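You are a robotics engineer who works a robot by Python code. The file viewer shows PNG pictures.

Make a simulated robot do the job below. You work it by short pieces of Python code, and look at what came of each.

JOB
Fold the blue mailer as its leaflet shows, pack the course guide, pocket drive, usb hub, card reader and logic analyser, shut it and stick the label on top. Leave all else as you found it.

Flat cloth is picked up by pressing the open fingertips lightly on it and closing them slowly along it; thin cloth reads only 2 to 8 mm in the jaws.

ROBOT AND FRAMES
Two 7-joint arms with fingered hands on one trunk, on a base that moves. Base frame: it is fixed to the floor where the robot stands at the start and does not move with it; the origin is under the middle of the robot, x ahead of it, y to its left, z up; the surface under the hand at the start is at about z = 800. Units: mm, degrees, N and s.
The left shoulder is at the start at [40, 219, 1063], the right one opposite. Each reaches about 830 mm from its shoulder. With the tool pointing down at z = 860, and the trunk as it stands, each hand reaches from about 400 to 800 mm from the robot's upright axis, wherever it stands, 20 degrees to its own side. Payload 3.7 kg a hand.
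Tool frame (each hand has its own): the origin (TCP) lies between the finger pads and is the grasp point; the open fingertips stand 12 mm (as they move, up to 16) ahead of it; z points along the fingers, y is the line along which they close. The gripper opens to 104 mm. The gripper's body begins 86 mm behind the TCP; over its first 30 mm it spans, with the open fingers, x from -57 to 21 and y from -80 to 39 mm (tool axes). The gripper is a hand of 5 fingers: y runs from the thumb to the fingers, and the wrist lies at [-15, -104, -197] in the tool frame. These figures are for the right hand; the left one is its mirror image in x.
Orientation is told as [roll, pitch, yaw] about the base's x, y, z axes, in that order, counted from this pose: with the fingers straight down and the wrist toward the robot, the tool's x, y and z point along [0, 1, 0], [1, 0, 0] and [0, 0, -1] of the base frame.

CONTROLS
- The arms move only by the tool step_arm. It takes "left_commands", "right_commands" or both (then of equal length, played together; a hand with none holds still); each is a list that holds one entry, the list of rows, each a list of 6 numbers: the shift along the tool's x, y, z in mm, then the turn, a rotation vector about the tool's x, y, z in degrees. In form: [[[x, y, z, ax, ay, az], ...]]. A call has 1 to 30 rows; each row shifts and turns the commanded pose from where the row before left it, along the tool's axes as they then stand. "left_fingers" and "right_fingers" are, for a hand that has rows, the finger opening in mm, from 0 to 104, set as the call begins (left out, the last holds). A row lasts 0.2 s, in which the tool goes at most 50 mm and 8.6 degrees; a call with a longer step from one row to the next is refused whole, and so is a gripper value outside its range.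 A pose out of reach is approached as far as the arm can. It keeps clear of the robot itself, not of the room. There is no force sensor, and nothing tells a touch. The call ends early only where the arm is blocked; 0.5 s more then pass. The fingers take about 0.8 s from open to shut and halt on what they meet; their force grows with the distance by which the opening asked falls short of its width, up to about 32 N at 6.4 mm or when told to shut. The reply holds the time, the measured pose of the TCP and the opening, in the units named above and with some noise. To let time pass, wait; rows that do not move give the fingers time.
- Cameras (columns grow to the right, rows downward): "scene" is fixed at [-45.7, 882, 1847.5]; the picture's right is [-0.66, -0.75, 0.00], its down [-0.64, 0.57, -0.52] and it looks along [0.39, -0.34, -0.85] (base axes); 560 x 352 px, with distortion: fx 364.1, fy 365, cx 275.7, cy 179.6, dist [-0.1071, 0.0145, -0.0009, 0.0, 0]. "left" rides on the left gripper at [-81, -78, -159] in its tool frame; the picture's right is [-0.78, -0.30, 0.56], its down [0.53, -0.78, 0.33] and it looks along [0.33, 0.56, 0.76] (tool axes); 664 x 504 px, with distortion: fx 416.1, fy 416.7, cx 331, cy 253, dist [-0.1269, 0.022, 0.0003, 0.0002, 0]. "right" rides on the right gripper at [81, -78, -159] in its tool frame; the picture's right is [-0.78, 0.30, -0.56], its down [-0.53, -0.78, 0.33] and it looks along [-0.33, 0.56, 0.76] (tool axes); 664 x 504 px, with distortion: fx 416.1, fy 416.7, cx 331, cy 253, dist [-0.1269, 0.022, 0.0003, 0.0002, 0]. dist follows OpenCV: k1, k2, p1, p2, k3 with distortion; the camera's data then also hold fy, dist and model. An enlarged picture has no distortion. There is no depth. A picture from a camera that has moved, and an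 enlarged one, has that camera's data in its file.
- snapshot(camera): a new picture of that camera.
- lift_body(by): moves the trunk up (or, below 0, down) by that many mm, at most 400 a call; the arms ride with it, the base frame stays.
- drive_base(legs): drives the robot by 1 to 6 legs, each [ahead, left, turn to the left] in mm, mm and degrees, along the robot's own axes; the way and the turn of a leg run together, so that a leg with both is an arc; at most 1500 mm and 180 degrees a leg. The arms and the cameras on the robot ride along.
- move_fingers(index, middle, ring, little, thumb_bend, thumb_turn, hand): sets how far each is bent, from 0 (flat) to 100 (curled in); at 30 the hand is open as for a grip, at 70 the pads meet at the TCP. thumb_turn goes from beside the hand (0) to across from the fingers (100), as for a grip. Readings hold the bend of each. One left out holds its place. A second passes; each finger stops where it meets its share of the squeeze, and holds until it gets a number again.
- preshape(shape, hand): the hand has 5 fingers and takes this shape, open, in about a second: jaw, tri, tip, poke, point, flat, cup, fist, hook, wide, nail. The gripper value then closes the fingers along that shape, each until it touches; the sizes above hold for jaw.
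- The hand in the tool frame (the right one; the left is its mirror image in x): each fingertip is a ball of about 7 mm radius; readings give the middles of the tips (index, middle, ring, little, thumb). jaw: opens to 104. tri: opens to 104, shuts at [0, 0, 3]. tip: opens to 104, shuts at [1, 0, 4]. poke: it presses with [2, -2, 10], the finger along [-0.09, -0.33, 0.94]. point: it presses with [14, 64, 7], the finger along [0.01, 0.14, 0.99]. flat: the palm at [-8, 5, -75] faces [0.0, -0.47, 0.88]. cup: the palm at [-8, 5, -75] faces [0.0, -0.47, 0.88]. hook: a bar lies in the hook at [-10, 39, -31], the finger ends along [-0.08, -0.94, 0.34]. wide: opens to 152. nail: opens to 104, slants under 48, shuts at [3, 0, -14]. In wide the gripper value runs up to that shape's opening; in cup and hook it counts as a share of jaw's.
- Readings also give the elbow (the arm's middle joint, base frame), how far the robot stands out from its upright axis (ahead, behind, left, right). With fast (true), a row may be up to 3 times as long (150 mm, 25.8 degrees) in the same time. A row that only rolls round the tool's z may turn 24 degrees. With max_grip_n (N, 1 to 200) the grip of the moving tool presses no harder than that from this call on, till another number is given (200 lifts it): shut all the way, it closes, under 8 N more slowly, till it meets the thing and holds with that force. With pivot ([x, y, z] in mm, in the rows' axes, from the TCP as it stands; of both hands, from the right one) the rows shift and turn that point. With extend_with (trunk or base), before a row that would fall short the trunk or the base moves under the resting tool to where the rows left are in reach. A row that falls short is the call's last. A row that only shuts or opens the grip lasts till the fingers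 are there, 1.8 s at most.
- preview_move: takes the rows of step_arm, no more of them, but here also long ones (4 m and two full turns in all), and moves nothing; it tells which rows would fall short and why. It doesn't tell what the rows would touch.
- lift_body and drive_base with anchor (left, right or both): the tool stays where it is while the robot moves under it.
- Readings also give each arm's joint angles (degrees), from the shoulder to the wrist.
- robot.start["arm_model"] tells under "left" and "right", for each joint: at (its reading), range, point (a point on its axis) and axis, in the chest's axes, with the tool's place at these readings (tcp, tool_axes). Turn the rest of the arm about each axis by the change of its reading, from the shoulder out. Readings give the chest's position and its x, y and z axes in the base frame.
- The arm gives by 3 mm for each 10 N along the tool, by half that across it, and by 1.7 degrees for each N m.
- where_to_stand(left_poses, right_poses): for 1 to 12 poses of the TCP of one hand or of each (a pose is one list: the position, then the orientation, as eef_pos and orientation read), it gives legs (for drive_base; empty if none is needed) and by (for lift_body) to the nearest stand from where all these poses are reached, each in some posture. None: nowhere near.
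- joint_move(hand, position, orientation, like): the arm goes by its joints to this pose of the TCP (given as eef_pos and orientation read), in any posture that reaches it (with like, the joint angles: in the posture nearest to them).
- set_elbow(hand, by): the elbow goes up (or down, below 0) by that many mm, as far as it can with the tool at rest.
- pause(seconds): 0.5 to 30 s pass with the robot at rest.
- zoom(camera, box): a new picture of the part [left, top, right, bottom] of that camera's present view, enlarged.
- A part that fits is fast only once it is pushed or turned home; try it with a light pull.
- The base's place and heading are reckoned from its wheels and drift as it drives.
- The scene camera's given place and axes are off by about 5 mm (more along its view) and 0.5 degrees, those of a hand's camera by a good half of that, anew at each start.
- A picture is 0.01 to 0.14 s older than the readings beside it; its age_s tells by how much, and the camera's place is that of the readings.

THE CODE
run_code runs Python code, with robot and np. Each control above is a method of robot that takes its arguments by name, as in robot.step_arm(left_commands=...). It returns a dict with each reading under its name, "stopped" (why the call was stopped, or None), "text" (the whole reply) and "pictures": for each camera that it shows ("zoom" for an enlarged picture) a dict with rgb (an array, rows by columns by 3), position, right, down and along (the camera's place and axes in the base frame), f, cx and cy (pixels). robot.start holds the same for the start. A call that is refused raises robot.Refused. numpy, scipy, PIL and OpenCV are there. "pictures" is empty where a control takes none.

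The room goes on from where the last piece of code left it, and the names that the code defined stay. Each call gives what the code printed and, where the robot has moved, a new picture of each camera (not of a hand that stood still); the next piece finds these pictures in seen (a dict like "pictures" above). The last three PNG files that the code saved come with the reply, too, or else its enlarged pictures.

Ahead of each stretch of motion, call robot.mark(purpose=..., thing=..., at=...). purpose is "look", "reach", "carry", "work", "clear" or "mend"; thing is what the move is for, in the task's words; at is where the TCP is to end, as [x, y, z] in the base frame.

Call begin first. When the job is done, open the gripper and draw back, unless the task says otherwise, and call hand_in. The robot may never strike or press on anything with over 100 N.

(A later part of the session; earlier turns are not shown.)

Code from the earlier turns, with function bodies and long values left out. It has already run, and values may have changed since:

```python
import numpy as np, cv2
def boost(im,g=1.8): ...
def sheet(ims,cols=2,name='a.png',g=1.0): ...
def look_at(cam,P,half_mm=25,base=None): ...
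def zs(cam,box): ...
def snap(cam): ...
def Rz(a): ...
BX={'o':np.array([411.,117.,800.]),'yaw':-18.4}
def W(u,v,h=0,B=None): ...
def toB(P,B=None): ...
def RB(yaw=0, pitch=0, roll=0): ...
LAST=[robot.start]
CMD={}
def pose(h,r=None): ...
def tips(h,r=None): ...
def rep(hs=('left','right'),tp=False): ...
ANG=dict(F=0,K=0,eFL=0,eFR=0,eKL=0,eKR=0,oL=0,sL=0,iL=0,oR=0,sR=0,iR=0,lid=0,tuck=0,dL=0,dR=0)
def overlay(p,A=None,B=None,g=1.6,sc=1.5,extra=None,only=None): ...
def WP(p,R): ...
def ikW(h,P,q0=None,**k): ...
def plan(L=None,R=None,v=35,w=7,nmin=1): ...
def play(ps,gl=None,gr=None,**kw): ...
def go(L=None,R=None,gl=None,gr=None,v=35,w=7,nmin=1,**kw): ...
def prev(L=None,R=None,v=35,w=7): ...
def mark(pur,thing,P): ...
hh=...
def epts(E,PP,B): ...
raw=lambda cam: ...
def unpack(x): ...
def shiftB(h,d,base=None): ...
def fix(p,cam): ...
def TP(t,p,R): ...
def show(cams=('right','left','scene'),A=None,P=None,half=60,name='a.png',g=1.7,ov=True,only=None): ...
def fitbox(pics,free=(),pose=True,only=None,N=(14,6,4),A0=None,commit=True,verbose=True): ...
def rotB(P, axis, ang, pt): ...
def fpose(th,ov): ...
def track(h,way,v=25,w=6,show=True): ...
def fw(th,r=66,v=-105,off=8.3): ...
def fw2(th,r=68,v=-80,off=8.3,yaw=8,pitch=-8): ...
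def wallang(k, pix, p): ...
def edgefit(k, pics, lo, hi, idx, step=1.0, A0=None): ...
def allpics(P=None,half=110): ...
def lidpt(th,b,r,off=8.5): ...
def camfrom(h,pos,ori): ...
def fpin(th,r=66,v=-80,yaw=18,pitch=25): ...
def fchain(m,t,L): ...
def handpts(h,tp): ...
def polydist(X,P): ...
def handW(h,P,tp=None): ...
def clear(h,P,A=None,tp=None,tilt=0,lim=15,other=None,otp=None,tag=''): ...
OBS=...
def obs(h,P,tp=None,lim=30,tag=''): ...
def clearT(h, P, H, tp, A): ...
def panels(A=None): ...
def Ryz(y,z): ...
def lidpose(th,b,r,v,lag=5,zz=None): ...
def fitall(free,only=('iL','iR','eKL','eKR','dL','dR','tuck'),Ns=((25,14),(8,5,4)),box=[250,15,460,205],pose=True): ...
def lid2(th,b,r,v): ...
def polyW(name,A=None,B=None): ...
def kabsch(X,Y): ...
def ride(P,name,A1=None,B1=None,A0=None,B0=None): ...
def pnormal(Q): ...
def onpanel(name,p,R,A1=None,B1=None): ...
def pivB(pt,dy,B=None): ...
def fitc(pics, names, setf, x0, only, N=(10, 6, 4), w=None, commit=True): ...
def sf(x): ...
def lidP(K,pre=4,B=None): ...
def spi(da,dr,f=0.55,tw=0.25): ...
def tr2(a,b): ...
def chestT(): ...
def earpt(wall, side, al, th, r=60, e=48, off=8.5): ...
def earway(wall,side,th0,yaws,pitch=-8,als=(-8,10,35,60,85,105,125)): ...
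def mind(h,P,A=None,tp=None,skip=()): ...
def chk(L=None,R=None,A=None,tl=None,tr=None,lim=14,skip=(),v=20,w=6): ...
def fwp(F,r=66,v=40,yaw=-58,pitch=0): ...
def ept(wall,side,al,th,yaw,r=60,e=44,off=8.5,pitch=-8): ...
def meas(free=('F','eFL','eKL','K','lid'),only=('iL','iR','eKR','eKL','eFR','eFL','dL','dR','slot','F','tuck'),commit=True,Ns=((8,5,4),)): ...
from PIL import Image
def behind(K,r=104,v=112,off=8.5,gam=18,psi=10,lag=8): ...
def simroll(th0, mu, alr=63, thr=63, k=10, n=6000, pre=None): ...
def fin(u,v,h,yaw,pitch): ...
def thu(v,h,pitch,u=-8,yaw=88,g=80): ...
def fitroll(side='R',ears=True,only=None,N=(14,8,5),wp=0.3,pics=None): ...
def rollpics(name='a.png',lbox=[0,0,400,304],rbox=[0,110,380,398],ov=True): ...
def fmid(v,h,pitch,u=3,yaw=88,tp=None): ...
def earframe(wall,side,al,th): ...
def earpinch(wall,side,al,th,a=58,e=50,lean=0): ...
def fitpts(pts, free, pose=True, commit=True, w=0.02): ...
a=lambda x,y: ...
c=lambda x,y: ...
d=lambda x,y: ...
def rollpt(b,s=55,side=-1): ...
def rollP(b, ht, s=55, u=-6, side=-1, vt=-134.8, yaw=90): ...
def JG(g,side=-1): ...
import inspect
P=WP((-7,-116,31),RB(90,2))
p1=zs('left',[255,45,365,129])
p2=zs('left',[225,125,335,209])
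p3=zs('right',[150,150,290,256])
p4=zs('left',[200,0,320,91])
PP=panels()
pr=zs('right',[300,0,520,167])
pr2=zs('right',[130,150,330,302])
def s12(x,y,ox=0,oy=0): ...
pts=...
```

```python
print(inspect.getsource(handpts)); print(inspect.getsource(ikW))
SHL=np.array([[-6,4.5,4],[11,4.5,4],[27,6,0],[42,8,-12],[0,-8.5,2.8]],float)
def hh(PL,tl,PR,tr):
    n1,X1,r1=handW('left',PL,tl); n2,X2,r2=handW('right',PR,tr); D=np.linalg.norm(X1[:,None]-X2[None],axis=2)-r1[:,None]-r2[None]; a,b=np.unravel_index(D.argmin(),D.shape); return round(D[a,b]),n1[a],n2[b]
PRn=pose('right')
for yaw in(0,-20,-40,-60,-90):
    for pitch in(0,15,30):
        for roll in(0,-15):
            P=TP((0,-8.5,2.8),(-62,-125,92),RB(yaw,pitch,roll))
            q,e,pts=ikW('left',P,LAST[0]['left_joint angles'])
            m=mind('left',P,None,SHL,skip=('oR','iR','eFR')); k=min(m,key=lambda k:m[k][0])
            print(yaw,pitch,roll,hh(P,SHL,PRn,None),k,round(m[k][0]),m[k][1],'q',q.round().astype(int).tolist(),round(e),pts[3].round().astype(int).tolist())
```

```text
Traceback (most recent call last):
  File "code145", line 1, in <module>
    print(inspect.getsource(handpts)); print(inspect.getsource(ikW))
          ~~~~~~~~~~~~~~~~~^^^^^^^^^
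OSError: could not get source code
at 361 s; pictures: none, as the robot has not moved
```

```python
SHL=np.array([[-6,4.5,4],[11,4.5,4],[27,6,0],[42,8,-12],[0,-8.5,2.8]],float)
def hh(PL,tl,PR,tr):
    n1,X1,r1=handW('left',PL,tl); n2,X2,r2=handW('right',PR,tr); D=np.linalg.norm(X1[:,None]-X2[None],axis=2)-r1[:,None]-r2[None]; a,b=np.unravel_index(D.argmin(),D.shape); return round(D[a,b]),n1[a],n2[b]
PRn=pose('right')
n_,X_,r_=handpts('left',SHL); print([(a,x.round().astype(int).tolist(),round(float(r),1)) for a,x,r in zip(n_,X_,r_)])
for yaw in(0,-20,-40,-60,-90):
    for pitch in(0,15,30):
        for roll in(0,-15):
            P=TP((0,-8.5,2.8),(-62,-125,92),RB(yaw,pitch,roll))
            q,e,pts=ikW('left',P,LAST[0]['left_joint angles'])
            m=mind('left',P,None,SHL,skip=('oR','iR','eFR')); k=min(m,key=lambda k:m[k][0])
            print(yaw,pitch,roll,hh(P,SHL,PRn,None),k,round(m[k][0]),m[k][1],'q',q.round().astype(int).tolist(),round(e),pts[3].round().astype(int).tolist())
print(robot.start['arm_model']['left'])
```

```text
, ('middle', [11, 29, -87], 9.5), ('middle', [11, 30, -81], 9.5), ('middle', [11, 30, -75], 9.5), ('middle', [11, 31, -69], 9.5), ('middle', [11, 31, -63], 9.5), ('middle', [11, 32, -56], 9.5), ('middle', [11, 32, -50], 9.5), ('middle', [11, 33, -44], 9.5), ('middle', [11, 33, -38], 9.5), ('middle', [11, 33, -38], 9.0), ('middle', [11, 30, -31], 9.0), ('middle', [11, 27, -25], 9.0), ('middle', [11, 24, -18], 9.0), ('middle', [11, 21, -11], 9.0), ('middletip', [11, 21, -11], 8.0), ('middletip', [11, 15, -6], 7.7), ('middletip', [11, 10, -1], 7.3), ('middletip', [11, 4, 4], 7.0), ('palm', [12, -55, -145], 22.0), ('palm', [12, -50, -142], 21.6), ('palm', [12, -45, -138], 21.1), ('palm', [12, -40, -135], 20.7), ('palm', [12, -35, -132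], 20.2), ('palm', [12, -30, -129], 19.8), ('palm', [12, -25, -126], 19.4), ('palm', [11, -20, -122], 18.9), ('palm', [11, -14, -119], 18.5), ('palm', [11, -9, -116], 18.1), ('palm', [11, -4, -112], 17.6), ('palm', [11, 1, -109], 17.2), ('palm', [11, 6, -106], 16.8), ('palm', [11, 11, -103], 16.3), ('palm', [11, 16, -100], 15.9), ('palm', [11, 21, -96], 15.4), ('palm', [11, 26, -93], 15.0), ('ring', [28, 25, -89], 9.5), ('ring', [28, 25, -82], 9.5), ('ring', [28, 26, -76], 9.5), ('ring', [28, 26, -69], 9.5), ('ring', [28, 27, -63], 9.5), ('ring', [28, 27, -56], 9.5), ('ring', [28, 28, -50], 9.5), ('ring', [28, 28, -43], 9.5), ('ring', [28, 28, -43], 9.0), ('ring', [27, 26, -37], 9.0), ('ring', [27, 24, -30], 9.0), ('ring', [27, 21, -23], 9.0), ('ring', [27, 19, -17], 9.0), ('ringtip', [27, 19, -17], 8.0), ('ringtip', [27, 15, -11], 7.7), ('ringtip', [27, 10, -6], 7.3), ('ringtip', [27, 6, 0], 7.0), ('palm', [25, -55, -145], 22.0), ('palm', [26, -50, -142], 21.5), ('palm', [26, -45, -138], 21.1), ('palm', [26, -40, -135], 20.6), ('palm', [26, -34, -132], 20.1), ('palm', [26, -29, -128], 19.7), ('palm', [26, -24, -125], 19.2), ('palm', [27, -19, -122], 18.7), ('palm', [27, -14, -118], 18.3), ('palm', [27, -9, -115], 17.8), ('palm', [27, -4, -112], 17.3), ('palm', [27, 1, -108], 16.9), ('palm', [27, 7, -105], 16.4), ('palm', [28, 12, -102], 15.9), ('palm', [28, 17, -98], 15.5), ('palm', [28, 22, -95], 15.0), ('little', [44, 14, -94], 9.5), ('little', [44, 14, -88], 9.5), ('little', [44, 13, -81], 9.5), ('little', [44, 13, -75], 9.5), ('little', [43, 12, -69], 9.5), ('little', [43, 12, -62], 9.5), ('little', [43, 11, -56], 9.5), ('little', [43, 11, -56], 9.0), ('little', [43, 11, -48], 9.0), ('little', [43, 10, -41], 9.0), ('little', [42, 10, -33], 9.0), ('littletip', [42, 10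, -33], 8.0), ('littletip', [42, 9, -26], 7.7), ('littletip', [42, 9, -19], 7.3), ('littletip', [42, 8, -12], 7.0), ('palm', [38, -55, -145], 22.0), ('palm', [39, -50, -142], 21.5), ('palm', [39, -45, -138], 20.9), ('palm', [40, -40, -135], 20.4), ('palm', [40, -35, -131], 19.8), ('palm', [40, -30, -128], 19.3), ('palm', [41, -25, -124], 18.8), ('palm', [41, -19, -121], 18.2), ('palm', [42, -14, -117], 17.7), ('palm', [42, -9, -114], 17.2), ('palm', [43, -4, -110], 16.6), ('palm', [43, 1, -107], 16.1), ('palm', [44, 6, -103], 15.5), ('palm', [44, 11, -100], 15.0), ('thenar', [0, -38, -108], 18.0), ('thenar', [0, -36, -102], 17.7), ('thenar', [0, -35, -95], 17.4), ('thenar', [0, -33, -89], 17.1), ('thenar', [0, -32, -83], 16.9), ('thenar', [0, -30, -77], 16.6), ('thenar', [0, -29, -70], 16.3), ('thenar', [0, -27, -64], 16.0), ('thumb', [0, -30, -50], 9.5), ('thumb', [0, -28, -43], 9.5), ('thumb', [0, -25, -37], 9.5), ('thumb', [0, -22, -30], 9.5), ('thumb', [0, -19, -24], 9.5), ('thumb', [0, -17, -17], 9.5), ('thumbtip', [0, -17, -17], 8.5), ('thumbtip', [0, -14, -11], 8.1), ('thumbtip', [0, -11, -4], 7.7), ('thumbtip', [0, -8, 3], 7.3), ('wrist', [15, -75, -158], 42.0), ('wrist', [15, -79, -163], 43.2), ('wrist', [15, -82, -168], 44.5), ('wrist', [15, -86, -173], 45.8), ('wrist', [15, -90, -178], 47.0), ('wrist', [15, -93, -182], 48.2), ('wrist', [15, -97, -187], 49.5), ('wrist', [15, -100, -192], 50.8), ('wrist', [15, -104, -197], 52.0), ('cam', [-81, -80, -163], 29.0), ('cam', [-81, -86, -172], 29.0), ('cam', [-20, -80, -170], 9.0), ('cam', [-26, -81, -170], 9.0), ('cam', [-32, -81, -170], 9.0), ('cam', [-39, -82, -170], 9.0), ('cam', [-45, -82, -170], 9.0), ('cam', [-51, -83, -170], 9.0), ('cam', [-58, -84, -170], 9.0), ('cam', [-64, -84, -170], 9.0), ('cam', [-70, -85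, -170], 9.0)]
0 0 0 (-17, 'middle', 'palm') F 23 thumbtip q [65, 2, -88, 97, 29, -96, 92] 0 [236, 360, 1085]
0 0 -15 (-13, 'middle', 'palm') F 23 thumbtip q [50, 10, -75, 106, 17, -88, 88] 0 [209, 413, 1019]
0 15 0 (-4, 'middle', 'palm') F 21 thumbtip q [23, -8, -59, 102, -30, -93, 54] 0 [68, 359, 933]
0 15 -15 (-2, 'middle', 'palm') F 21 thumbtip q [22, 0, -59, 109, -21, -85, 67] 0 [83, 402, 928]
0 30 0 (8, 'middle', 'palm') F 18 thumb q [14, -6, -62, 103, -49, -81, 59] 0 [31, 381, 916]
0 30 -15 (9, 'middle', 'palm') F 17 thumb q [13, -1, -61, 107, -45, -75, 72] 0 [34, 412, 910]
-20 0 0 (-18, 'middle', 'palm') F 23 thumbtip q [64, 8, -87, 101, 29, -83, 74] 0 [244, 392, 1081]
-20 0 -15 (-23, 'middle', 'palm') F 23 thumbtip q [53, 15, -75, 105, 29, -73, 69] 0 [224, 439, 1035]
-20 15 0 (-8, 'middle', 'palm') F 22 thumbtip q [32, 5, -65, 109, -8, -83, 51] 0 [136, 412, 954]
-20 15 -15 (-11, 'middle', 'palm') F 22 thumbtip q [32, 12, -63, 112, 1, -72, 61] 0 [145, 451, 956]
-20 30 0 (5, 'ring', 'palm') F 18 thumb q [19, 6, -63, 111, -29, -68, 51] 0 [76, 438, 920]
-20 30 -15 (1, 'middle', 'palm') F 18 thumb q [18, 11, -59, 113, -23, -60, 62] 0 [78, 465, 920]
-40 0 0 (-21, 'ring', 'palm') F 23 thumbtip q [61, 12, -81, 102, 35, -72, 49] 0 [241, 417, 1066]
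-40 0 -15 (-23, 'middle', 'palm') F 23 thumbtip q [54, 17, -72, 100, 45, -62, 43] 0 [229, 448, 1042]
-40 15 0 (-11, 'ring', 'palm') F 22 thumbtip q [39, 14, -67, 110, 12, -68, 40] 0 [176, 451, 980]
-40 15 -15 (-18, 'ring', 'palm') F 23 thumbtip q [37, 18, -61, 108, 24, -57, 40] 0 [172, 476, 977]
-40 30 0 (-3, 'ring', 'palm') F 19 thumb q [22, 15, -58, 113, -5, -51, 33] 0 [103, 480, 932]
-40 30 -15 (-6, 'ring', 'palm') F 20 thumb q [20, 17, -52, 112, 8, -44, 36] 0 [99, 494, 932]
-60 0 0 (-21, 'little', 'palm') F 23 thumbtip q [59, 14, -77, 98, 48, -64, 22] 0 [239, 429, 1060]
-60 0 -15 (-20, 'ring', 'palm') F 23 thumbtip q [57, 16, -71, 91, 65, -59, 13] 0 [236, 439, 1053]
-60 15 0 (-16, 'little', 'palm') F 23 thumbtip q [42, 18, -64, 106, 35, -55, 14] 0 [191, 470, 995]
-60 15 -15 (-21, 'ring', 'palm') F 23 thumbtip q [42, 20, -61, 100, 54, -50, 10] 0 [194, 477, 999]
-60 30 0 (-8, 'littletip', 'palm') F 22 thumbtip q [26, 19, -53, 109, 33, -40, 1] 0 [128, 497, 948]
-60 30 -15 (-15, 'ring', 'palm') F 23 thumbtip q [28, 20, -51, 104, 50, -38, 0] 0 [138, 502, 955]
-90 0 0 (-20, 'little', 'palm') F 21 indextip q [61, 13, -74, 88, 74, -62, -21] 0 [243, 419, 1070]
-90 0 -15 (-25, 'ring', 'palm') tuck 22 wrist q [62, 8, -71, 73, 90, -68, -29] 0 [241, 396, 1073]
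-90 15 0 (-18, 'little', 'palm') F 23 thumbtip q [49, 17, -63, 91, 77, -55, -34] 0 [215, 457, 1022]
-90 15 -15 (-21, 'ring', 'palm') F 23 thumbtip q [51, 13, -60, 79, 90, -63, -36] 0 [217, 433, 1026]
-90 30 0 (-18, 'little', 'palm') F 23 thumbtip q [36, 17, -50, 90, 87, -52, -53] 0 [170, 473, 976]
-90 30 -15 (-19, 'ring', 'palm') F 23 thumbtip q [38, 14, -47, 81, 94, -60, -48] 0 [176, 452, 980]
{'at': [10.93, 72.9, 22.13, 116.72, 74.05, -92.54, 19.31], 'range': [[-66.0, 170.0], [-23.0, 147.0], [-147.0, 147.0], [2.0, 144.0], [-164.0, 164.0], [-115.0, 115.0], [-172.0, 172.0]], 'point': [[39.0, 148.3, 0.9], [39.0, 216.8, 1.1], [44.3, 307.9, -26.2], [73.6, 522.4, -79.2], [150.1, 509.4, -23.1], [294.7, 443.3, 96.8], [327.8, 443.4, 52.9]], 'axis': [[0.0, -1.0, -0.0022], [0.9817, -0.0004, 0.1905], [-0.056, -0.9564, 0.2867], [0.5384, -0.2707, -0.798], [-0.7259, 0.332, -0.6024], [-0.2636, -0.9432, -0.2023], [-0.6026, -0.0027, 0.798]], 'slides': [False, False, False, False, False, False, False], 'tcp': [399.3, 428.9, -100.4], 'tool_axes': [[-0.0002, 1.0, 0.0032], [1.0, 0.0002, 0.001], [0.001, 0.0032, -1.0]]}
at 361 s; pictures: none, as the robot has not moved
```

```python
J104L=np.array([[-6,59,3],[11,59,4],[28,60,0],[43,57,-19],[0,-60,2]],float)
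for g,J in((104,J104L),(80,JG(80,1))):
  for yaw in(-30,-45,-60):
    for pitch in(0,10,20):
        t=(J[0]+J[1])/2
        P=TP(t,(-60,-125.5,92),RB(yaw,pitch,0))
        q,e,pts=ikW('left',P,LAST[0]['left_joint angles'])
        m=mind('left',P,None,J,skip=('oR','iR','eFR')); k=min(m,key=lambda k:m[k][0])
        print(g,yaw,pitch,hh(P,J,PRn,None),k,round(m[k][0]),m[k][1],'q',q.round().astype(int).tolist(),round(e),pts[3].round().astype(int).tolist())
```

```text
104 -30 0 (17, 'littletip', 'index') F 23 indextip q [60, 16, -86, 117, 27, -84, 69] 0 [241, 436, 1063]
104 -30 10 (18, 'ringtip', 'index') F 23 indextip q [27, 12, -63, 120, 0, -84, 42] 0 [120, 457, 940]
104 -30 20 (19, 'ringtip', 'index') F 21 indextip q [14, 12, -59, 121, -14, -70, 37] 0 [60, 480, 915]
104 -45 0 (7, 'littletip', 'index') F 21 indextip q [57, 22, -80, 116, 34, -74, 48] 0 [237, 471, 1054]
104 -45 10 (10, 'littletip', 'index') F 21 indextip q [35, 22, -65, 120, 18, -71, 34] 0 [166, 497, 975]
104 -45 20 (13, 'ringtip', 'index') F 20 indextip q [18, 20, -55, 121, 8, -59, 23] 0 [93, 516, 932]
104 -60 0 (-3, 'littletip', 'index') F 19 indextip q [55, 25, -75, 112, 46, -66, 24] 0 [234, 491, 1052]
104 -60 10 (0, 'littletip', 'index') F 19 indextip q [38, 26, -62, 116, 37, -61, 14] 0 [182, 518, 993]
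104 -60 20 (3, 'littletip', 'index') F 19 indextip q [23, 25, -51, 116, 34, -51, 1] 0 [122, 534, 952]
80 -30 0 (9, 'ring', 'palm') F 23 indextip q [61, 15, -86, 114, 28, -83, 68] 0 [243, 431, 1066]
80 -30 10 (15, 'ring', 'palm') F 23 indextip q [31, 12, -65, 118, 2, -83, 45] 0 [139, 452, 952]
80 -30 20 (19, 'ring', 'palm') F 22 indextip q [17, 12, -60, 120, -12, -70, 38] 0 [74, 472, 919]
80 -45 0 (3, 'littletip', 'index') F 21 indextip q [57, 20, -80, 114, 35, -73, 47] 0 [238, 462, 1056]
80 -45 10 (6, 'littletip', 'index') F 21 indextip q [37, 21, -67, 118, 19, -70, 35] 0 [175, 488, 981]
80 -45 20 (8, 'littletip', 'index') F 21 indextip q [21, 20, -56, 119, 8, -59, 24] 0 [105, 507, 936]
80 -60 0 (-5, 'littletip', 'index') F 15 thumbtip q [56, 23, -75, 110, 46, -66, 24] 0 [236, 479, 1053]
80 -60 10 (-3, 'littletip', 'index') F 10 thumbtip q [40, 25, -64, 114, 37, -60, 15] 0 [188, 507, 997]
80 -60 20 (-1, 'littletip', 'index') F 10 thumbtip q [25, 24, -53, 115, 34, -51, 3] 0 [131, 524, 955]
at 361 s; pictures: none, as the robot has not moved
```

```python
def go2(L=None,R=None,gl=None,gr=None,v=35,w=7,pre=0,post=0,**kw):
    ps=plan(L,R,v,w,1)
    ps={h:[CMD[h]]*pre+list(x)+[x[-1]]*post for h,x in ps.items()}
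    return play(ps,gl,gr,**kw)
tm=(J104L[0]+J104L[1])/2
def pressL(h,u=-63,v=-126,yaw=-42,pitch=3): return TP(tm,(u,v,h),RB(yaw,pitch,0))
P0=CMD['left']; Pa=(P0[0]-P0[1][:,2]*30+[0,0,18],P0[1])
Pb=WP((-25,50,122),RB(-80,3,8))
way=[Pa,Pb,pressL(118,-66,-100),pressL(100)]
print(toB(Pa[0]).round(),toB(pressL(100)[0]).round())
chk(L=way,tl=J104L,lim=14); prev(L=way)
```

```text
[  9. 118.  98.] [-109.  -88.  100.]
rows 16 {'hands': (10, 'littletip', 'palm', 15), ('left', 'eFR'): (13, 'middletip', 15), ('left', 'oR'): (12, 'middletip', 15), ('left', 'iR'): (7, 'middletip', 15)}
left max err 0.0 end q [50, 21, -76, 119, 27, -78, 48] elbow [219.0, 472.0, 1028.0] min y elbow/wrist 472 195 min z elbow 1012
    q4 95.0 124.0 q6 -80.0 -64.0
PREVIEW 12 every row is in reach
left fingertips at the last pose, as now bent (base frame): [[192.0, 82.0, 898.0], [206.0, 93.0, 898.0], [219.0, 105.0, 902.0], [234.0, 111.0, 913.0], [191.0, 97.0, 898.0]]
at 361 s; pictures: scene
```

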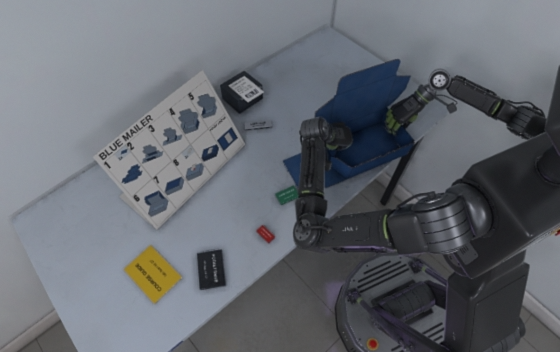

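```python
mark('reach','blue mailer right wall top',way[-1])
go2(L=way,gl=104,pre=2,max_grip_n=200); rep(tp=True)
show(('right','left'),P=W(-55,-125,70),half=70,ov=False,g=2.2)
```

```text
t 368.8 stopped None chest [-141.9, 263.4, 1214.7]
left B [-107.4  -89.4   99.5] err [ 1.2 -1.1 -0.9] 0.3 gap 96.4 q [ 30  11 -55 119  17 -88  25] elbow [137 449 949]
   tipsB [[-67.7, -132.9, 99.3], [-55.7, -120.3, 98.9], [-45.6, -108.4, 102.7], [-36.8, -94.6, 121.7], [-152.1, -49.4, 96.0]] 
   tipsT [[-6.0, 58.5, 3.1], [11.4, 59.0, 3.6], [27.0, 58.8, -0.1], [43.2, 57.1, -19.2], [0.0, -60.1, 0.5]] [30.0, 30.0, 30.0, 30.0, 34.0, 97.0]
right B [  -7.5 -127.8   37.9] err [-1.3  1.5  6.9] 0.5 gap 13.5 q [ 44  30 -49  82  82 -74 -60] elbow [ -27 -158 1025]
   tipsB [[-10.1, -116.1, 36.4], [3.5, -115.3, 36.2], [21.0, -116.0, 39.1], [35.1, -115.7, 52.1], [-7.6, -134.0, 37.3]] 
   tipsT [[2.6, 11.6, 1.9], [-11.0, 12.4, 2.1], [-28.5, 11.9, -0.8], [-42.6, 12.6, -13.8], [0.1, -6.2, 0.4]] [69.0, 69.0, 67.0, 68.0, 67.0, 100.0]
at 370 s; pictures: scene, left, a.png
```

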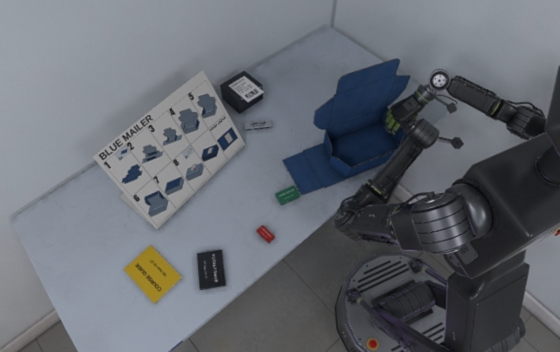

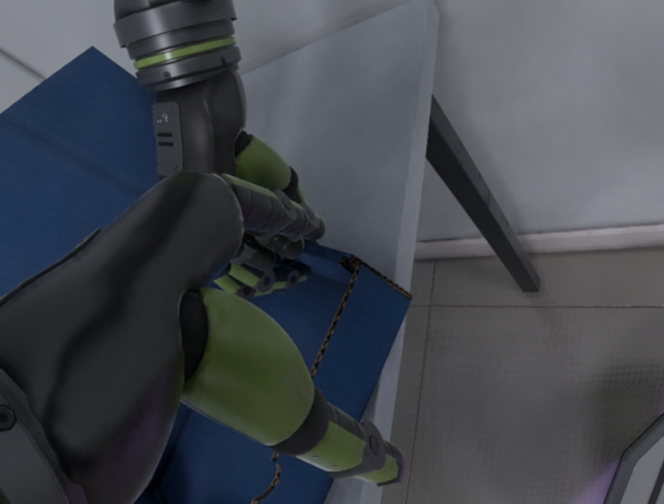

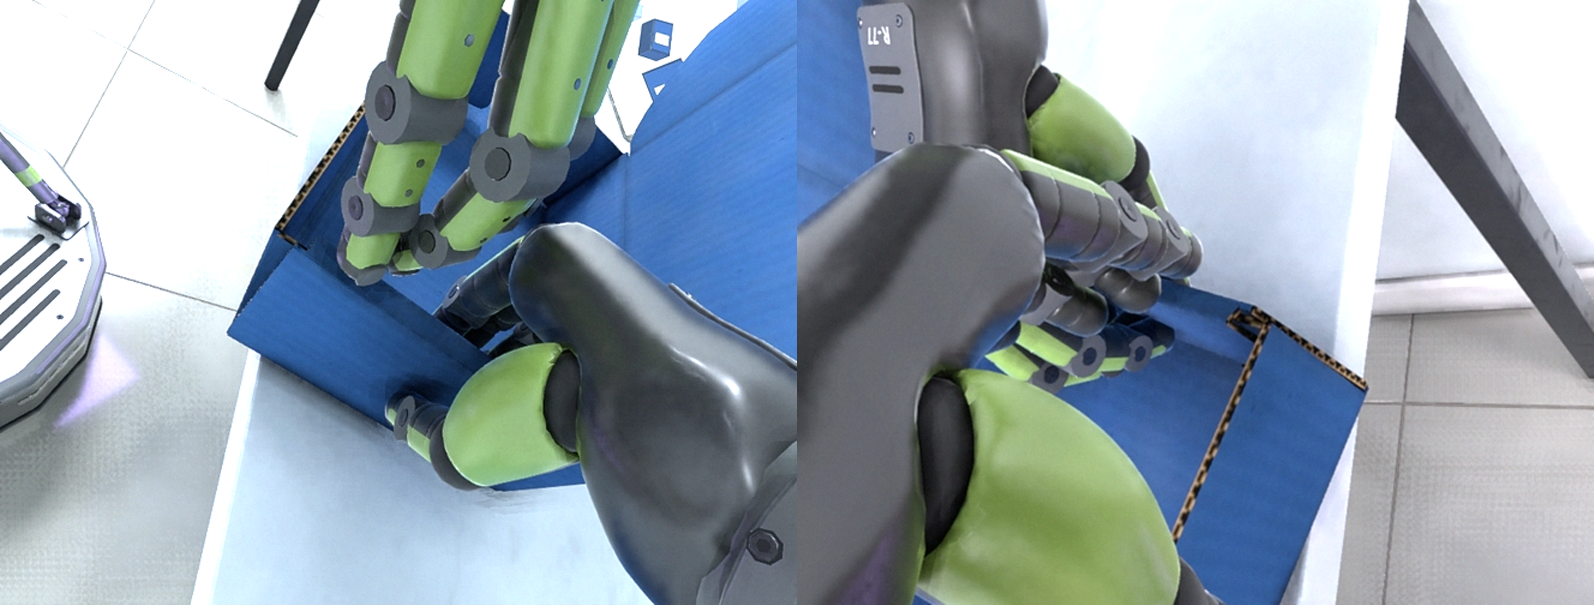

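```python
Pp=pressL(80,-63,-124.5)
PRc=shiftB(CMD['right'],(0,1.5,3)) if False else (CMD['right'][0]+Rz(BX['yaw'])@np.array([-1,1.5,3.]),CMD['right'][1])
mark('work','blue mailer right wall tabs',Pp)
go2(L=[Pp],R=[PRc],gl=104,gr=0,v=5,post=2,max_grip_n=18); rep(tp=True)
pa=look_at('left',W(-45,-120,25),55); pb=look_at('right',W(-70,-125,70),35)
sheet([overlay(pa,g=2.6,sc=1.2,only=['slotRF','slotRK']),overlay(pb,g=2.6,sc=1.2,only=['none'])],2)
```

```text
t 372.2 stopped None chest [-142.0, 263.9, 1214.8]
left B [-107.5  -88.6   87.5] err [ 1.1 -1.8  7.1] 2.0 gap 96.0 q [ 27  12 -55 119  15 -83  25] elbow [129 461 940]
   tipsB [[-68.0, -132.2, 89.5], [-55.5, -120.5, 89.5], [-45.9, -107.7, 92.9], [-37.7, -93.5, 111.8], [-152.0, -48.6, 81.8]] 
   tipsT [[-6.0, 58.5, 3.1], [11.1, 59.9, 3.3], [27.0, 58.8, -0.1], [43.2, 57.1, -19.2], [0.0, -60.1, 0.5]] [30.0, 30.0, 30.0, 30.0, 34.0, 97.0]
right B [  -7.5 -127.3   38. ] err [-0.2  0.6  4. ] 0.4 gap 12.0 q [ 44  30 -49  82  82 -74 -59] elbow [ -27 -158 1025]
   tipsB [[-13.0, -116.4, 35.2], [5.2, -116.4, 37.0], [21.1, -115.6, 39.2], [35.9, -116.7, 51.0], [-7.4, -135.2, 35.7]] 
   tipsT [[5.6, 10.8, 3.1], [-12.6, 10.9, 1.3], [-28.5, 11.9, -0.8], [-43.3, 11.2, -12.6], [-0.1, -8.0, 2.1]] [68.0, 69.0, 68.0, 69.0, 67.0, 100.0]
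at 373 s; pictures: scene, left, a.png
```

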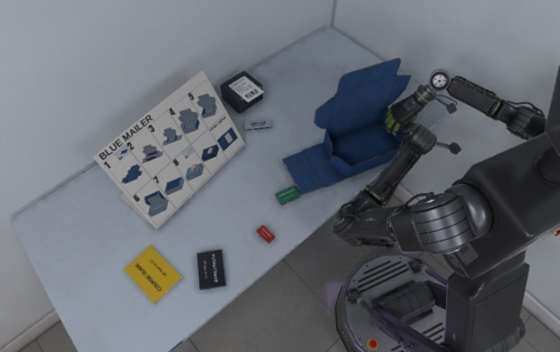

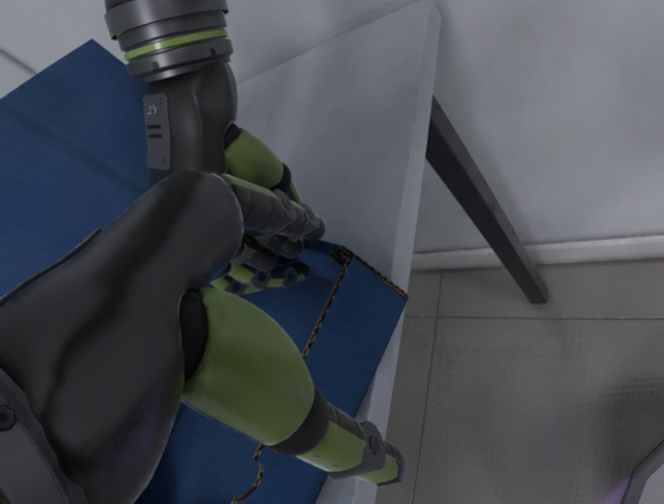

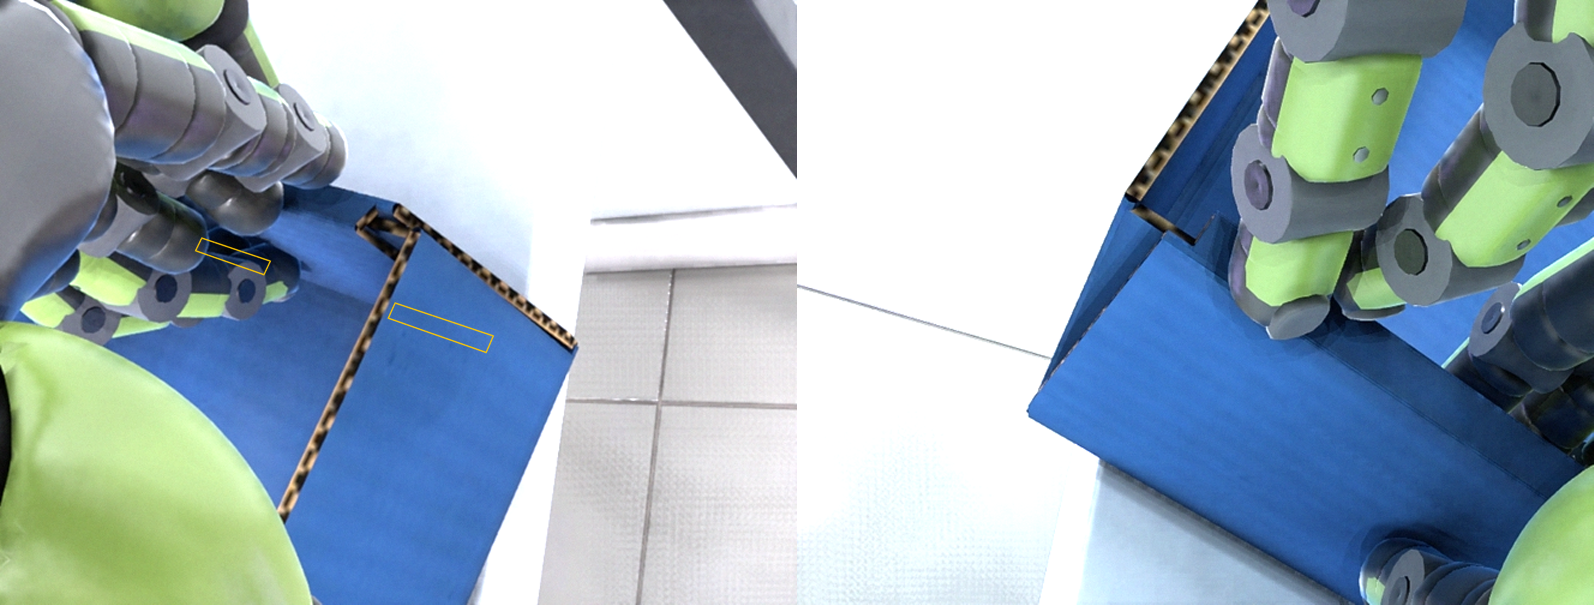

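```python
print(LAST[0]['text'][:120], '...', LAST[0]['text'][-300:])
pa=zs('left',[270,215,381,299]); pb=zs('right',[195,165,306,249])
sheet([overlay(pa,g=3,sc=1.2,only=['none']),overlay(pb,g=2.8,sc=1.2,only=['none'])],2)
```

```text
time_s: 372.2
left_eef_pos: [196.2, 88.7, 889.2]
left_orientation: [0.3, -5.0, -58.8]
left_finger_gap: 96.0
left_shape:  ... rn about the tool's z of: [100.0, -130.0]
trunk travel left (down, up): [-452.0, 20.0]
robot x, y, heading: [-140.8, 263.8, -18.3]
stands out: [543.0, 306.0, 342.0, 443.0]
chest position: [-142.0, 263.9, 1214.8]
chest axes: [[0.9491, -0.315, -0.0001], [0.315, 0.9491, 0.0002], [0.0001, -0.0002, 1.0]]
at 376 s; pictures: a.png
```

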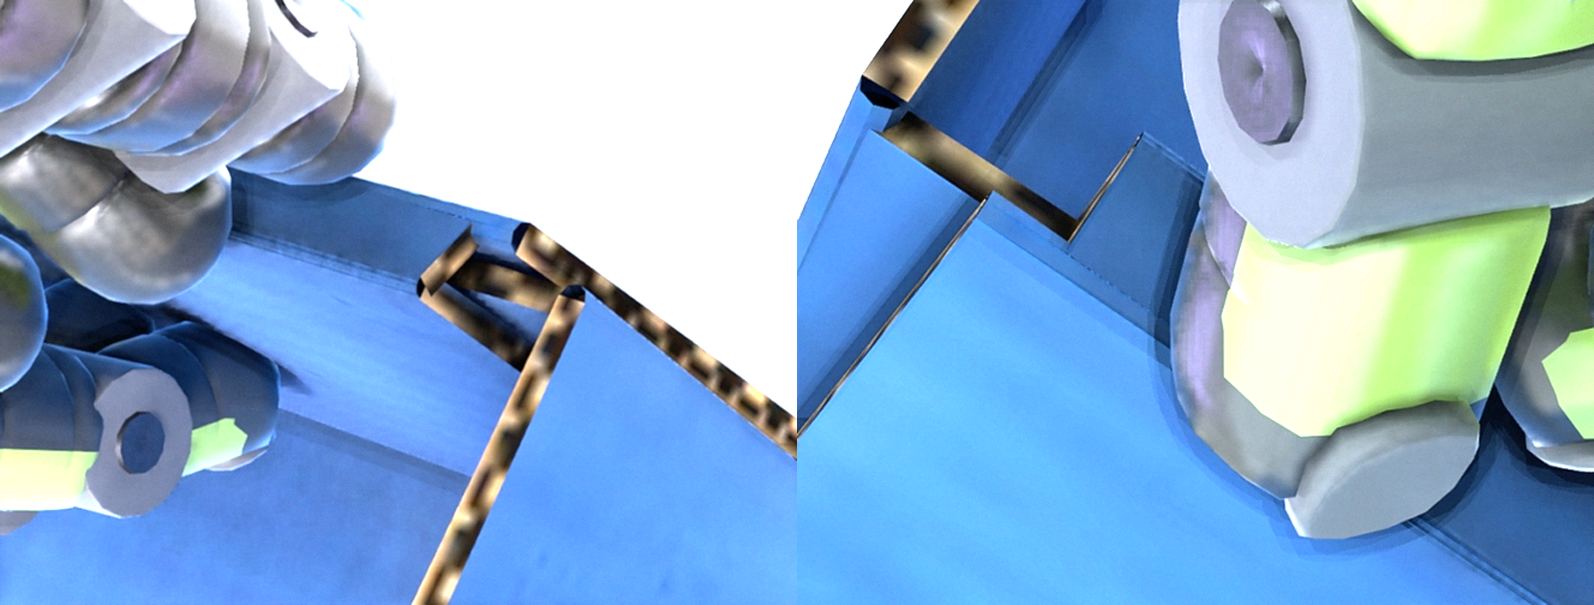

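```python
BX['o']=BX['o']+Rz(BX['yaw'])@np.array([0,-2.5,0]); ANG.update(sR=90,iR=90,F=86,K=86,eKL=77,oR=90)
FM=np.array([11,106,-19.])
def flat(u,v,h,yaw=-60,pitch=15,roll=0): return TP(FM,(u,v,h),RB(yaw,pitch,roll))
Pp2=(CMD['left'][0]-[0,0,4],CMD['left'][1])
Pu=(CMD['left'][0]+[0,0,38],CMD['left'][1])
hov=flat(-62,318,105)
way=[Pu,WP((-125,40,135),RB(-48,8)),WP((-125,260,130),RB(-56,13)),hov]
print(toB(hov[0]).round(),hov[0].round())
chk(L=way,tl=J104L,lim=16); prev(L=way)
for P in [flat(-50,300,35),flat(-30,245,35),flat(-25,200,85,-70,22),flat(-18,134,120,-84,30),flat(-14,112,140,-88,35)]:
    obs('left',P,J104L)
print(OBS.keys())
```

```text
[-120.  397.   59.] [323. 555. 861.]
rows 27 {('left', 'eFR'): (15, 'middletip', 0), ('left', 'oR'): (12, 'indextip', 0), ('left', 'iR'): (11, 'middletip', 0), 'hands': (9, 'littletip', 'palm', 0)}
left max err 0.0 end q [48, 90, -86, 89, 162, -46, -110] elbow [77.0, 754.0, 1205.0] min y elbow/wrist 456 197 min z elbow 962
    q4 89.0 138.0 q6 -86.0 -23.0
PREVIEW 16 every row is in reach
left fingertips at the last pose, as now bent (base frame): [[332.0, 498.0, 872.0], [348.0, 502.0, 871.0], [364.0, 506.0, 875.0], [378.0, 517.0, 893.0], [311.0, 612.0, 844.0]]
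    q [-10, 46, 13, 81, 99, -74, -85] e 0 elb [20, 683, 999] reader:middletip -6
    q [-7, 45, 6, 88, 96, -67, -78] e 0 elb [26, 674, 992] reader:ringtip -2
    q [2, 45, 0, 85, 103, -74, -81] e 0 elb [61, 661, 993] reader:thumbtip 5
    q [19, 41, -13, 75, 109, -82, -88] e 0 elb [119, 620, 991] reader:thumb 21
    q [23, 37, -16, 71, 112, -86, -90] e 0 elb [136, 598, 989] 
dict_keys(['leaflet', 'hub', 'dispTop', 'dispFront', 'dispRight', 'label', 'reader', 'wallR'])
at 378 s; pictures: scene
```

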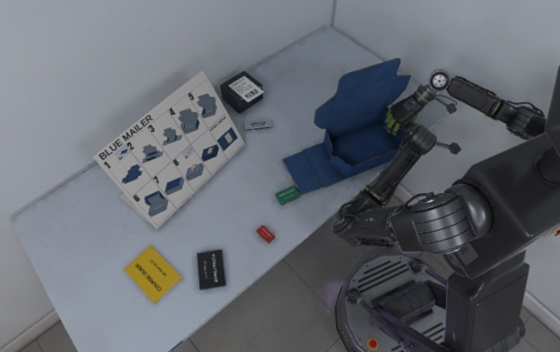

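```python
mark('work','blue mailer right wall tabs',Pp2)
go2(L=[Pp2],R=[CMD['right']],gl=104,gr=0,v=4,post=2,max_grip_n=200); rep(tp=False); print([toB(t).round(1).tolist() for t in tips('left')[:2]],[k for k in LAST[0] if 'left' not in k and 'right' not in k])
hov=flat(-62,318,122); way=[Pu,WP((-125,40,140),RB(-48,8)),WP((-120,260,135),RB(-56,13)),hov]
mark('reach','blue mailer left side wall',hov)
go2(L=way,v=40); rep(tp=True)
p0=snap('left'); ims=[overlay(p0,g=1.8,sc=1.2)]
for u in(-43,43):
    p=look_at('left',W(u,-118,3),20,p0)
    if p is not None: ims.append(overlay(p,g=3,sc=1.2,only=['none']))
pb=zs('right',[195,165,306,249]); ims.append(overlay(pb,g=2.8,sc=1.2,only=['none']))
sheet(ims,2)
```

```text
t 379.2 stopped None chest [-142.6, 263.9, 1213.8]
left B [-107.2  -87.2   86.7] err [ 1.4 -2.8 10.3] 2.9 gap 96.5 q [ 27  12 -56 119  14 -82  25] elbow [125 463 938]
right B [  -7.4 -125.4   37.9] err [-0.2 -0.   3.9] 0.4 gap 10.2 q [ 44  30 -49  82  82 -74 -59] elbow [ -27 -158 1025]
[[-67.9, -130.9, 89.6], [-55.4, -118.6, 88.7]] ['stopped', 'text', 'time_s', 'robot x, y, heading', 'stands out', 'chest position', 'chest axes', 'pictures']
t 383.7 stopped None chest [-139.6, 265.4, 1213.1]
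left B [-119.1  397.6   76.1] err [ 1.2  0.6 -0.1] 0.4 gap 96.5 q [-27  65  20  93 119 -64 -80] elbow [  18  750 1090]
   tipsB [[-95.2, 345.1, 88.1], [-79.9, 353.4, 86.7], [-67.0, 362.2, 91.1], [-56.3, 376.0, 109.1], [-148.4, 447.6, 60.3]] 
   tipsT [[-6.0, 58.5, 3.1], [11.4, 58.7, 4.5], [27.0, 58.8, -0.1], [43.2, 57.1, -19.2], [0.0, -60.1, 0.5]] [30.0, 30.0, 30.0, 30.0, 34.0, 97.0]
right B [  -9.6 -122.4   38.1] err [-2.3  3.   4.1] 0.2 gap 10.1 q [ 44  30 -50  82  83 -73 -59] elbow [ -24 -156 1022]
   tipsB [[-10.5, -110.1, 37.0], [5.2, -114.8, 37.0], [17.9, -115.2, 40.2], [33.4, -115.0, 51.3], [-9.4, -127.8, 37.2]] 
   tipsT [[1.0, 12.2, 1.5], [-14.7, 7.6, 1.3], [-27.4, 7.4, -1.9], [-42.9, 8.1, -13.0], [-0.2, -5.5, 0.7]] [67.0, 70.0, 71.0, 70.0, 68.0, 100.0]
at 385 s; pictures: scene, left, a.png
```

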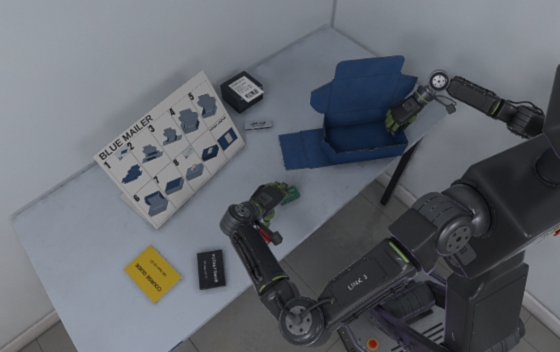

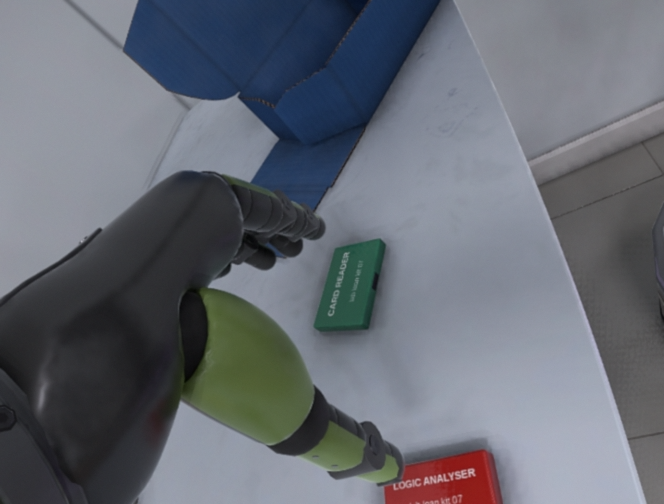

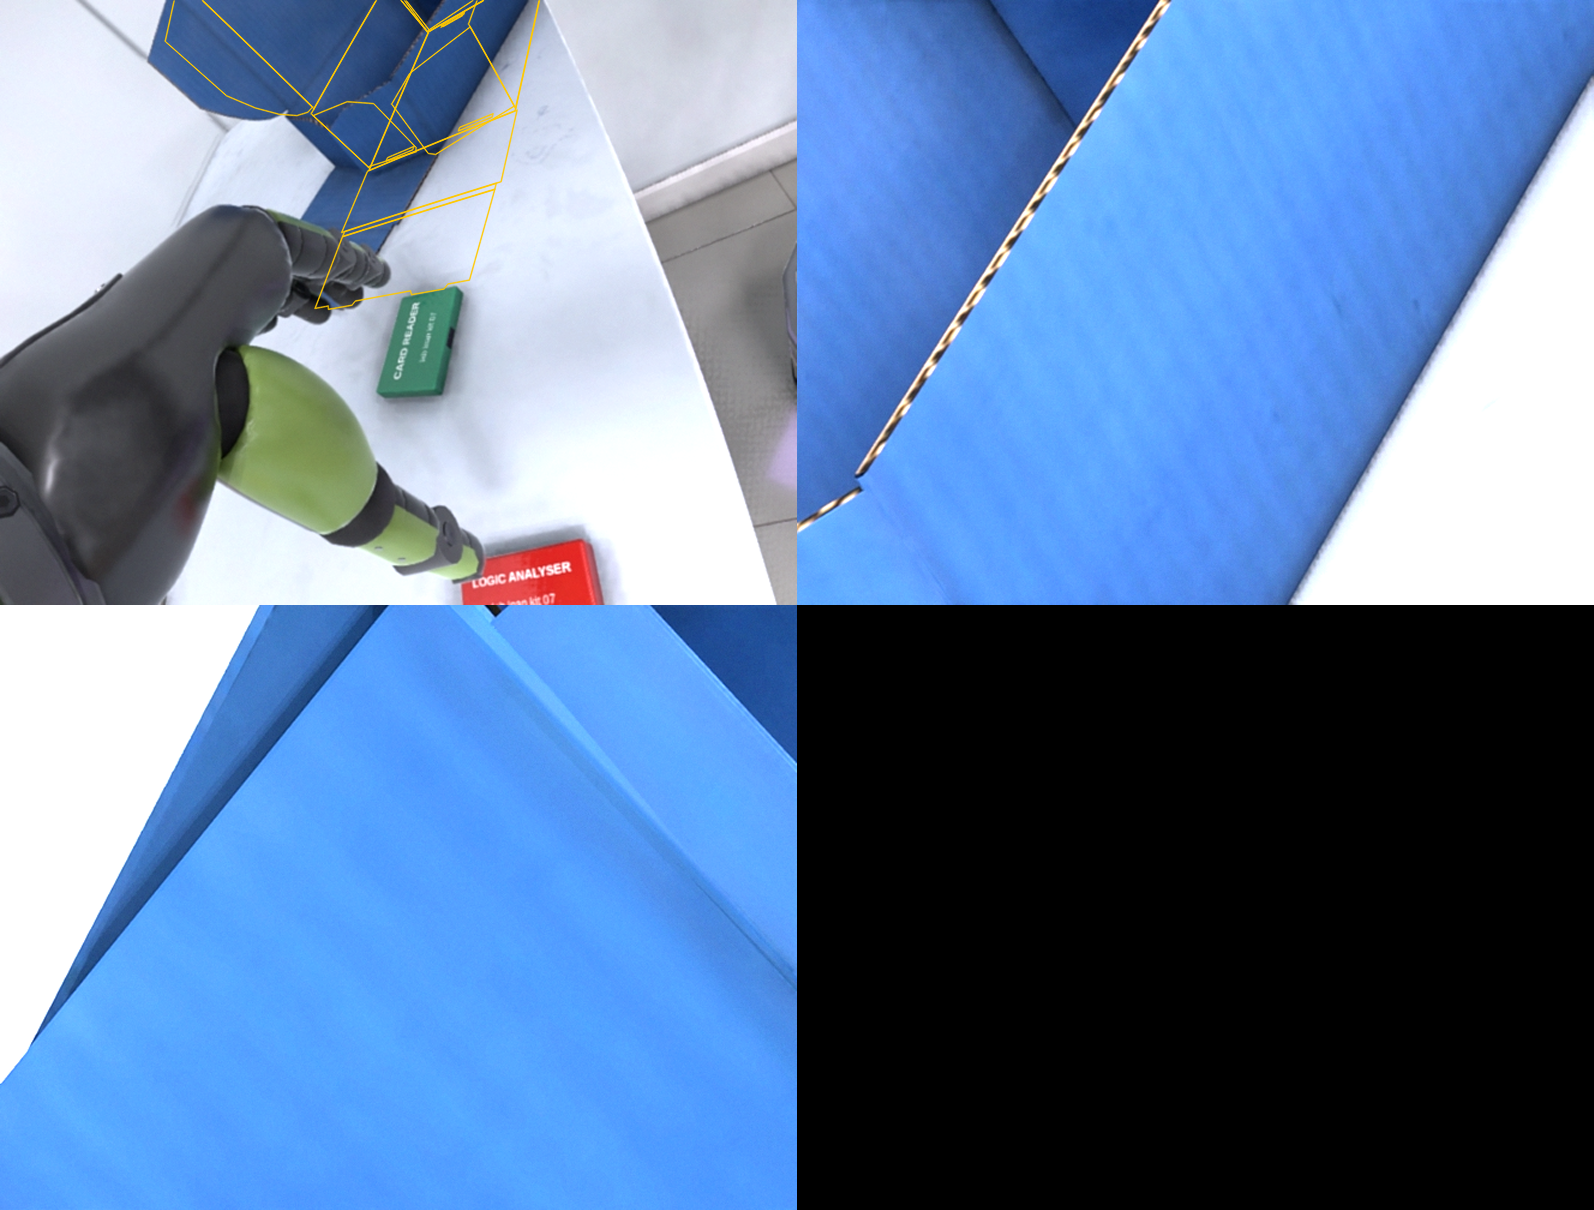

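```python
ps_=zs('scene',[270,50,430,180]); pl=zs('left',[110,0,450,258]); pr=snap('right'); ps2=zs('scene',[360,105,453,163])
print(ps_['rgb'].shape)
sheet([overlay(ps_,g=2.2,sc=1.4,only=['none']),overlay(pl,g=2.2,sc=1.2,only=['none']),overlay(pr,g=2.2,sc=1.2,only=['none']),overlay(ps2,g=3,sc=1.4,only=['none'])],2)
PP=panels()
for k in('oL','iL','eFL','eKL','K','lid','dL','tuck'): print(k,PP[k].round().astype(int).tolist())
```

```text
(350, 560, 3)
oL [[-83, 126, 1], [-83, 204, 1], [83, 204, 1], [83, 126, 1]]
iL [[-79, 210, 1], [-76, 287, 1], [-60, 287, 1], [-58, 291, 1], [-30, 291, 1], [-28, 287, 1], [28, 287, 1], [30, 291, 1], [58, 291, 1], [60, 287, 1], [76, 287, 1], [79, 210, 1]]
eFL [[-82, 123, 4], [-15, 154, 9], [-12, 155, 13], [-15, 155, 67], [-38, 145, 77], [-87, 123, 77]]
eKL [[82, 123, 4], [10, 139, 9], [6, 140, 14], [10, 140, 67], [35, 135, 77], [87, 123, 77]]
K [[82, -123, 1], [87, -123, 80], [87, 123, 80], [82, 123, 1]]
lid [[87, -115, 80], [93, -115, 239], [93, 115, 239], [87, 115, 80]]
dL [[87, 115, 82], [85, 126, 84], [83, 140, 92], [81, 156, 107], [80, 171, 127], [79, 183, 150], [81, 183, 208], [92, 115, 231]]
tuck [[93, -111, 239], [97, -111, 290], [98, -108, 300], [99, -100, 308], [99, -89, 311], [99, 89, 311], [99, 100, 308], [98, 108, 300], [97, 111, 290], [93, 111, 239]]
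at 387 s; pictures: a.png
```

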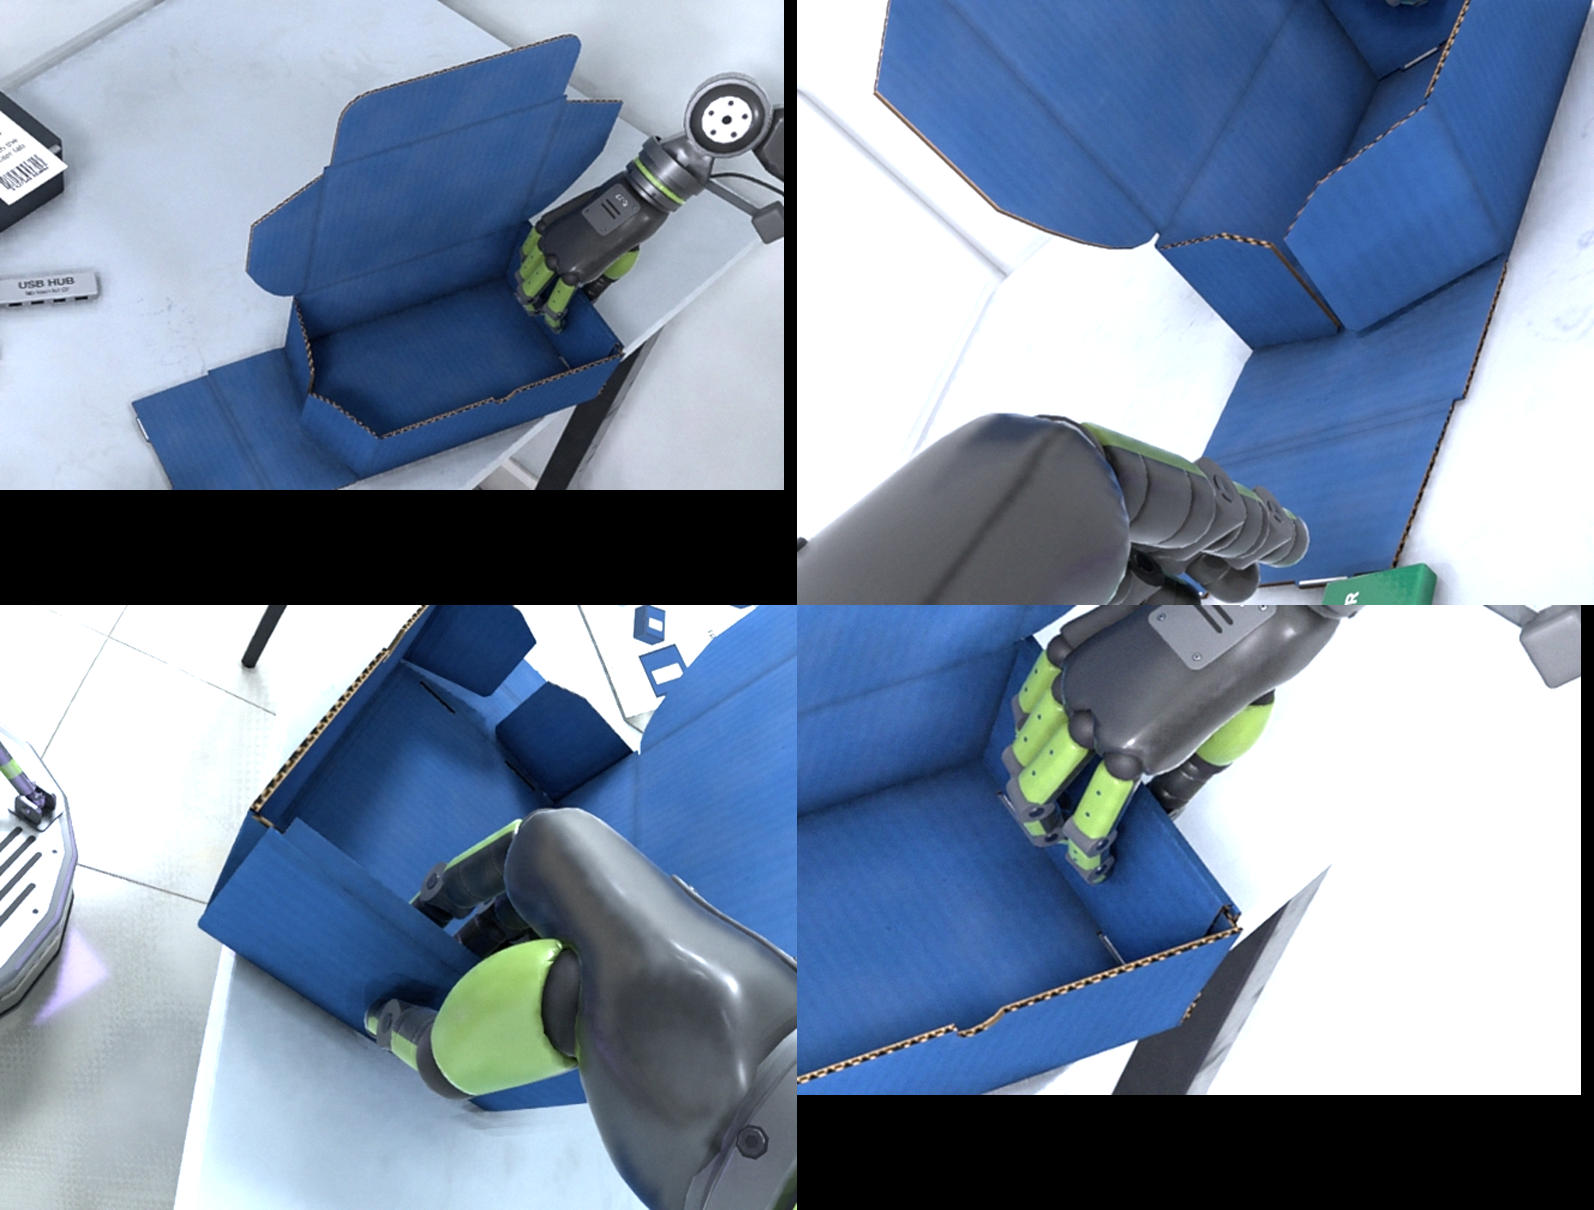

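```python
pa=zs('left',[320,0,431,84]); pb=zs('right',[185,150,296,234]); pc=zs('left',[200,190,330,289])
sheet([overlay(pa,g=3,sc=1.2,only=['none']),overlay(pb,g=2.8,sc=1.2,only=['none']),overlay(pc,g=2.2,sc=1.2,only=['none'])],2)
print(pa['rgb'].shape)
im=cv2.resize(boost(pa['rgb'],3)[60:260,200:500],None,fx=4,fy=4,interpolation=cv2.INTER_CUBIC); Image.fromarray(im).save('b.png')
```

```text
(504, 664, 3)
at 390 s; pictures: a.png, b.png
```

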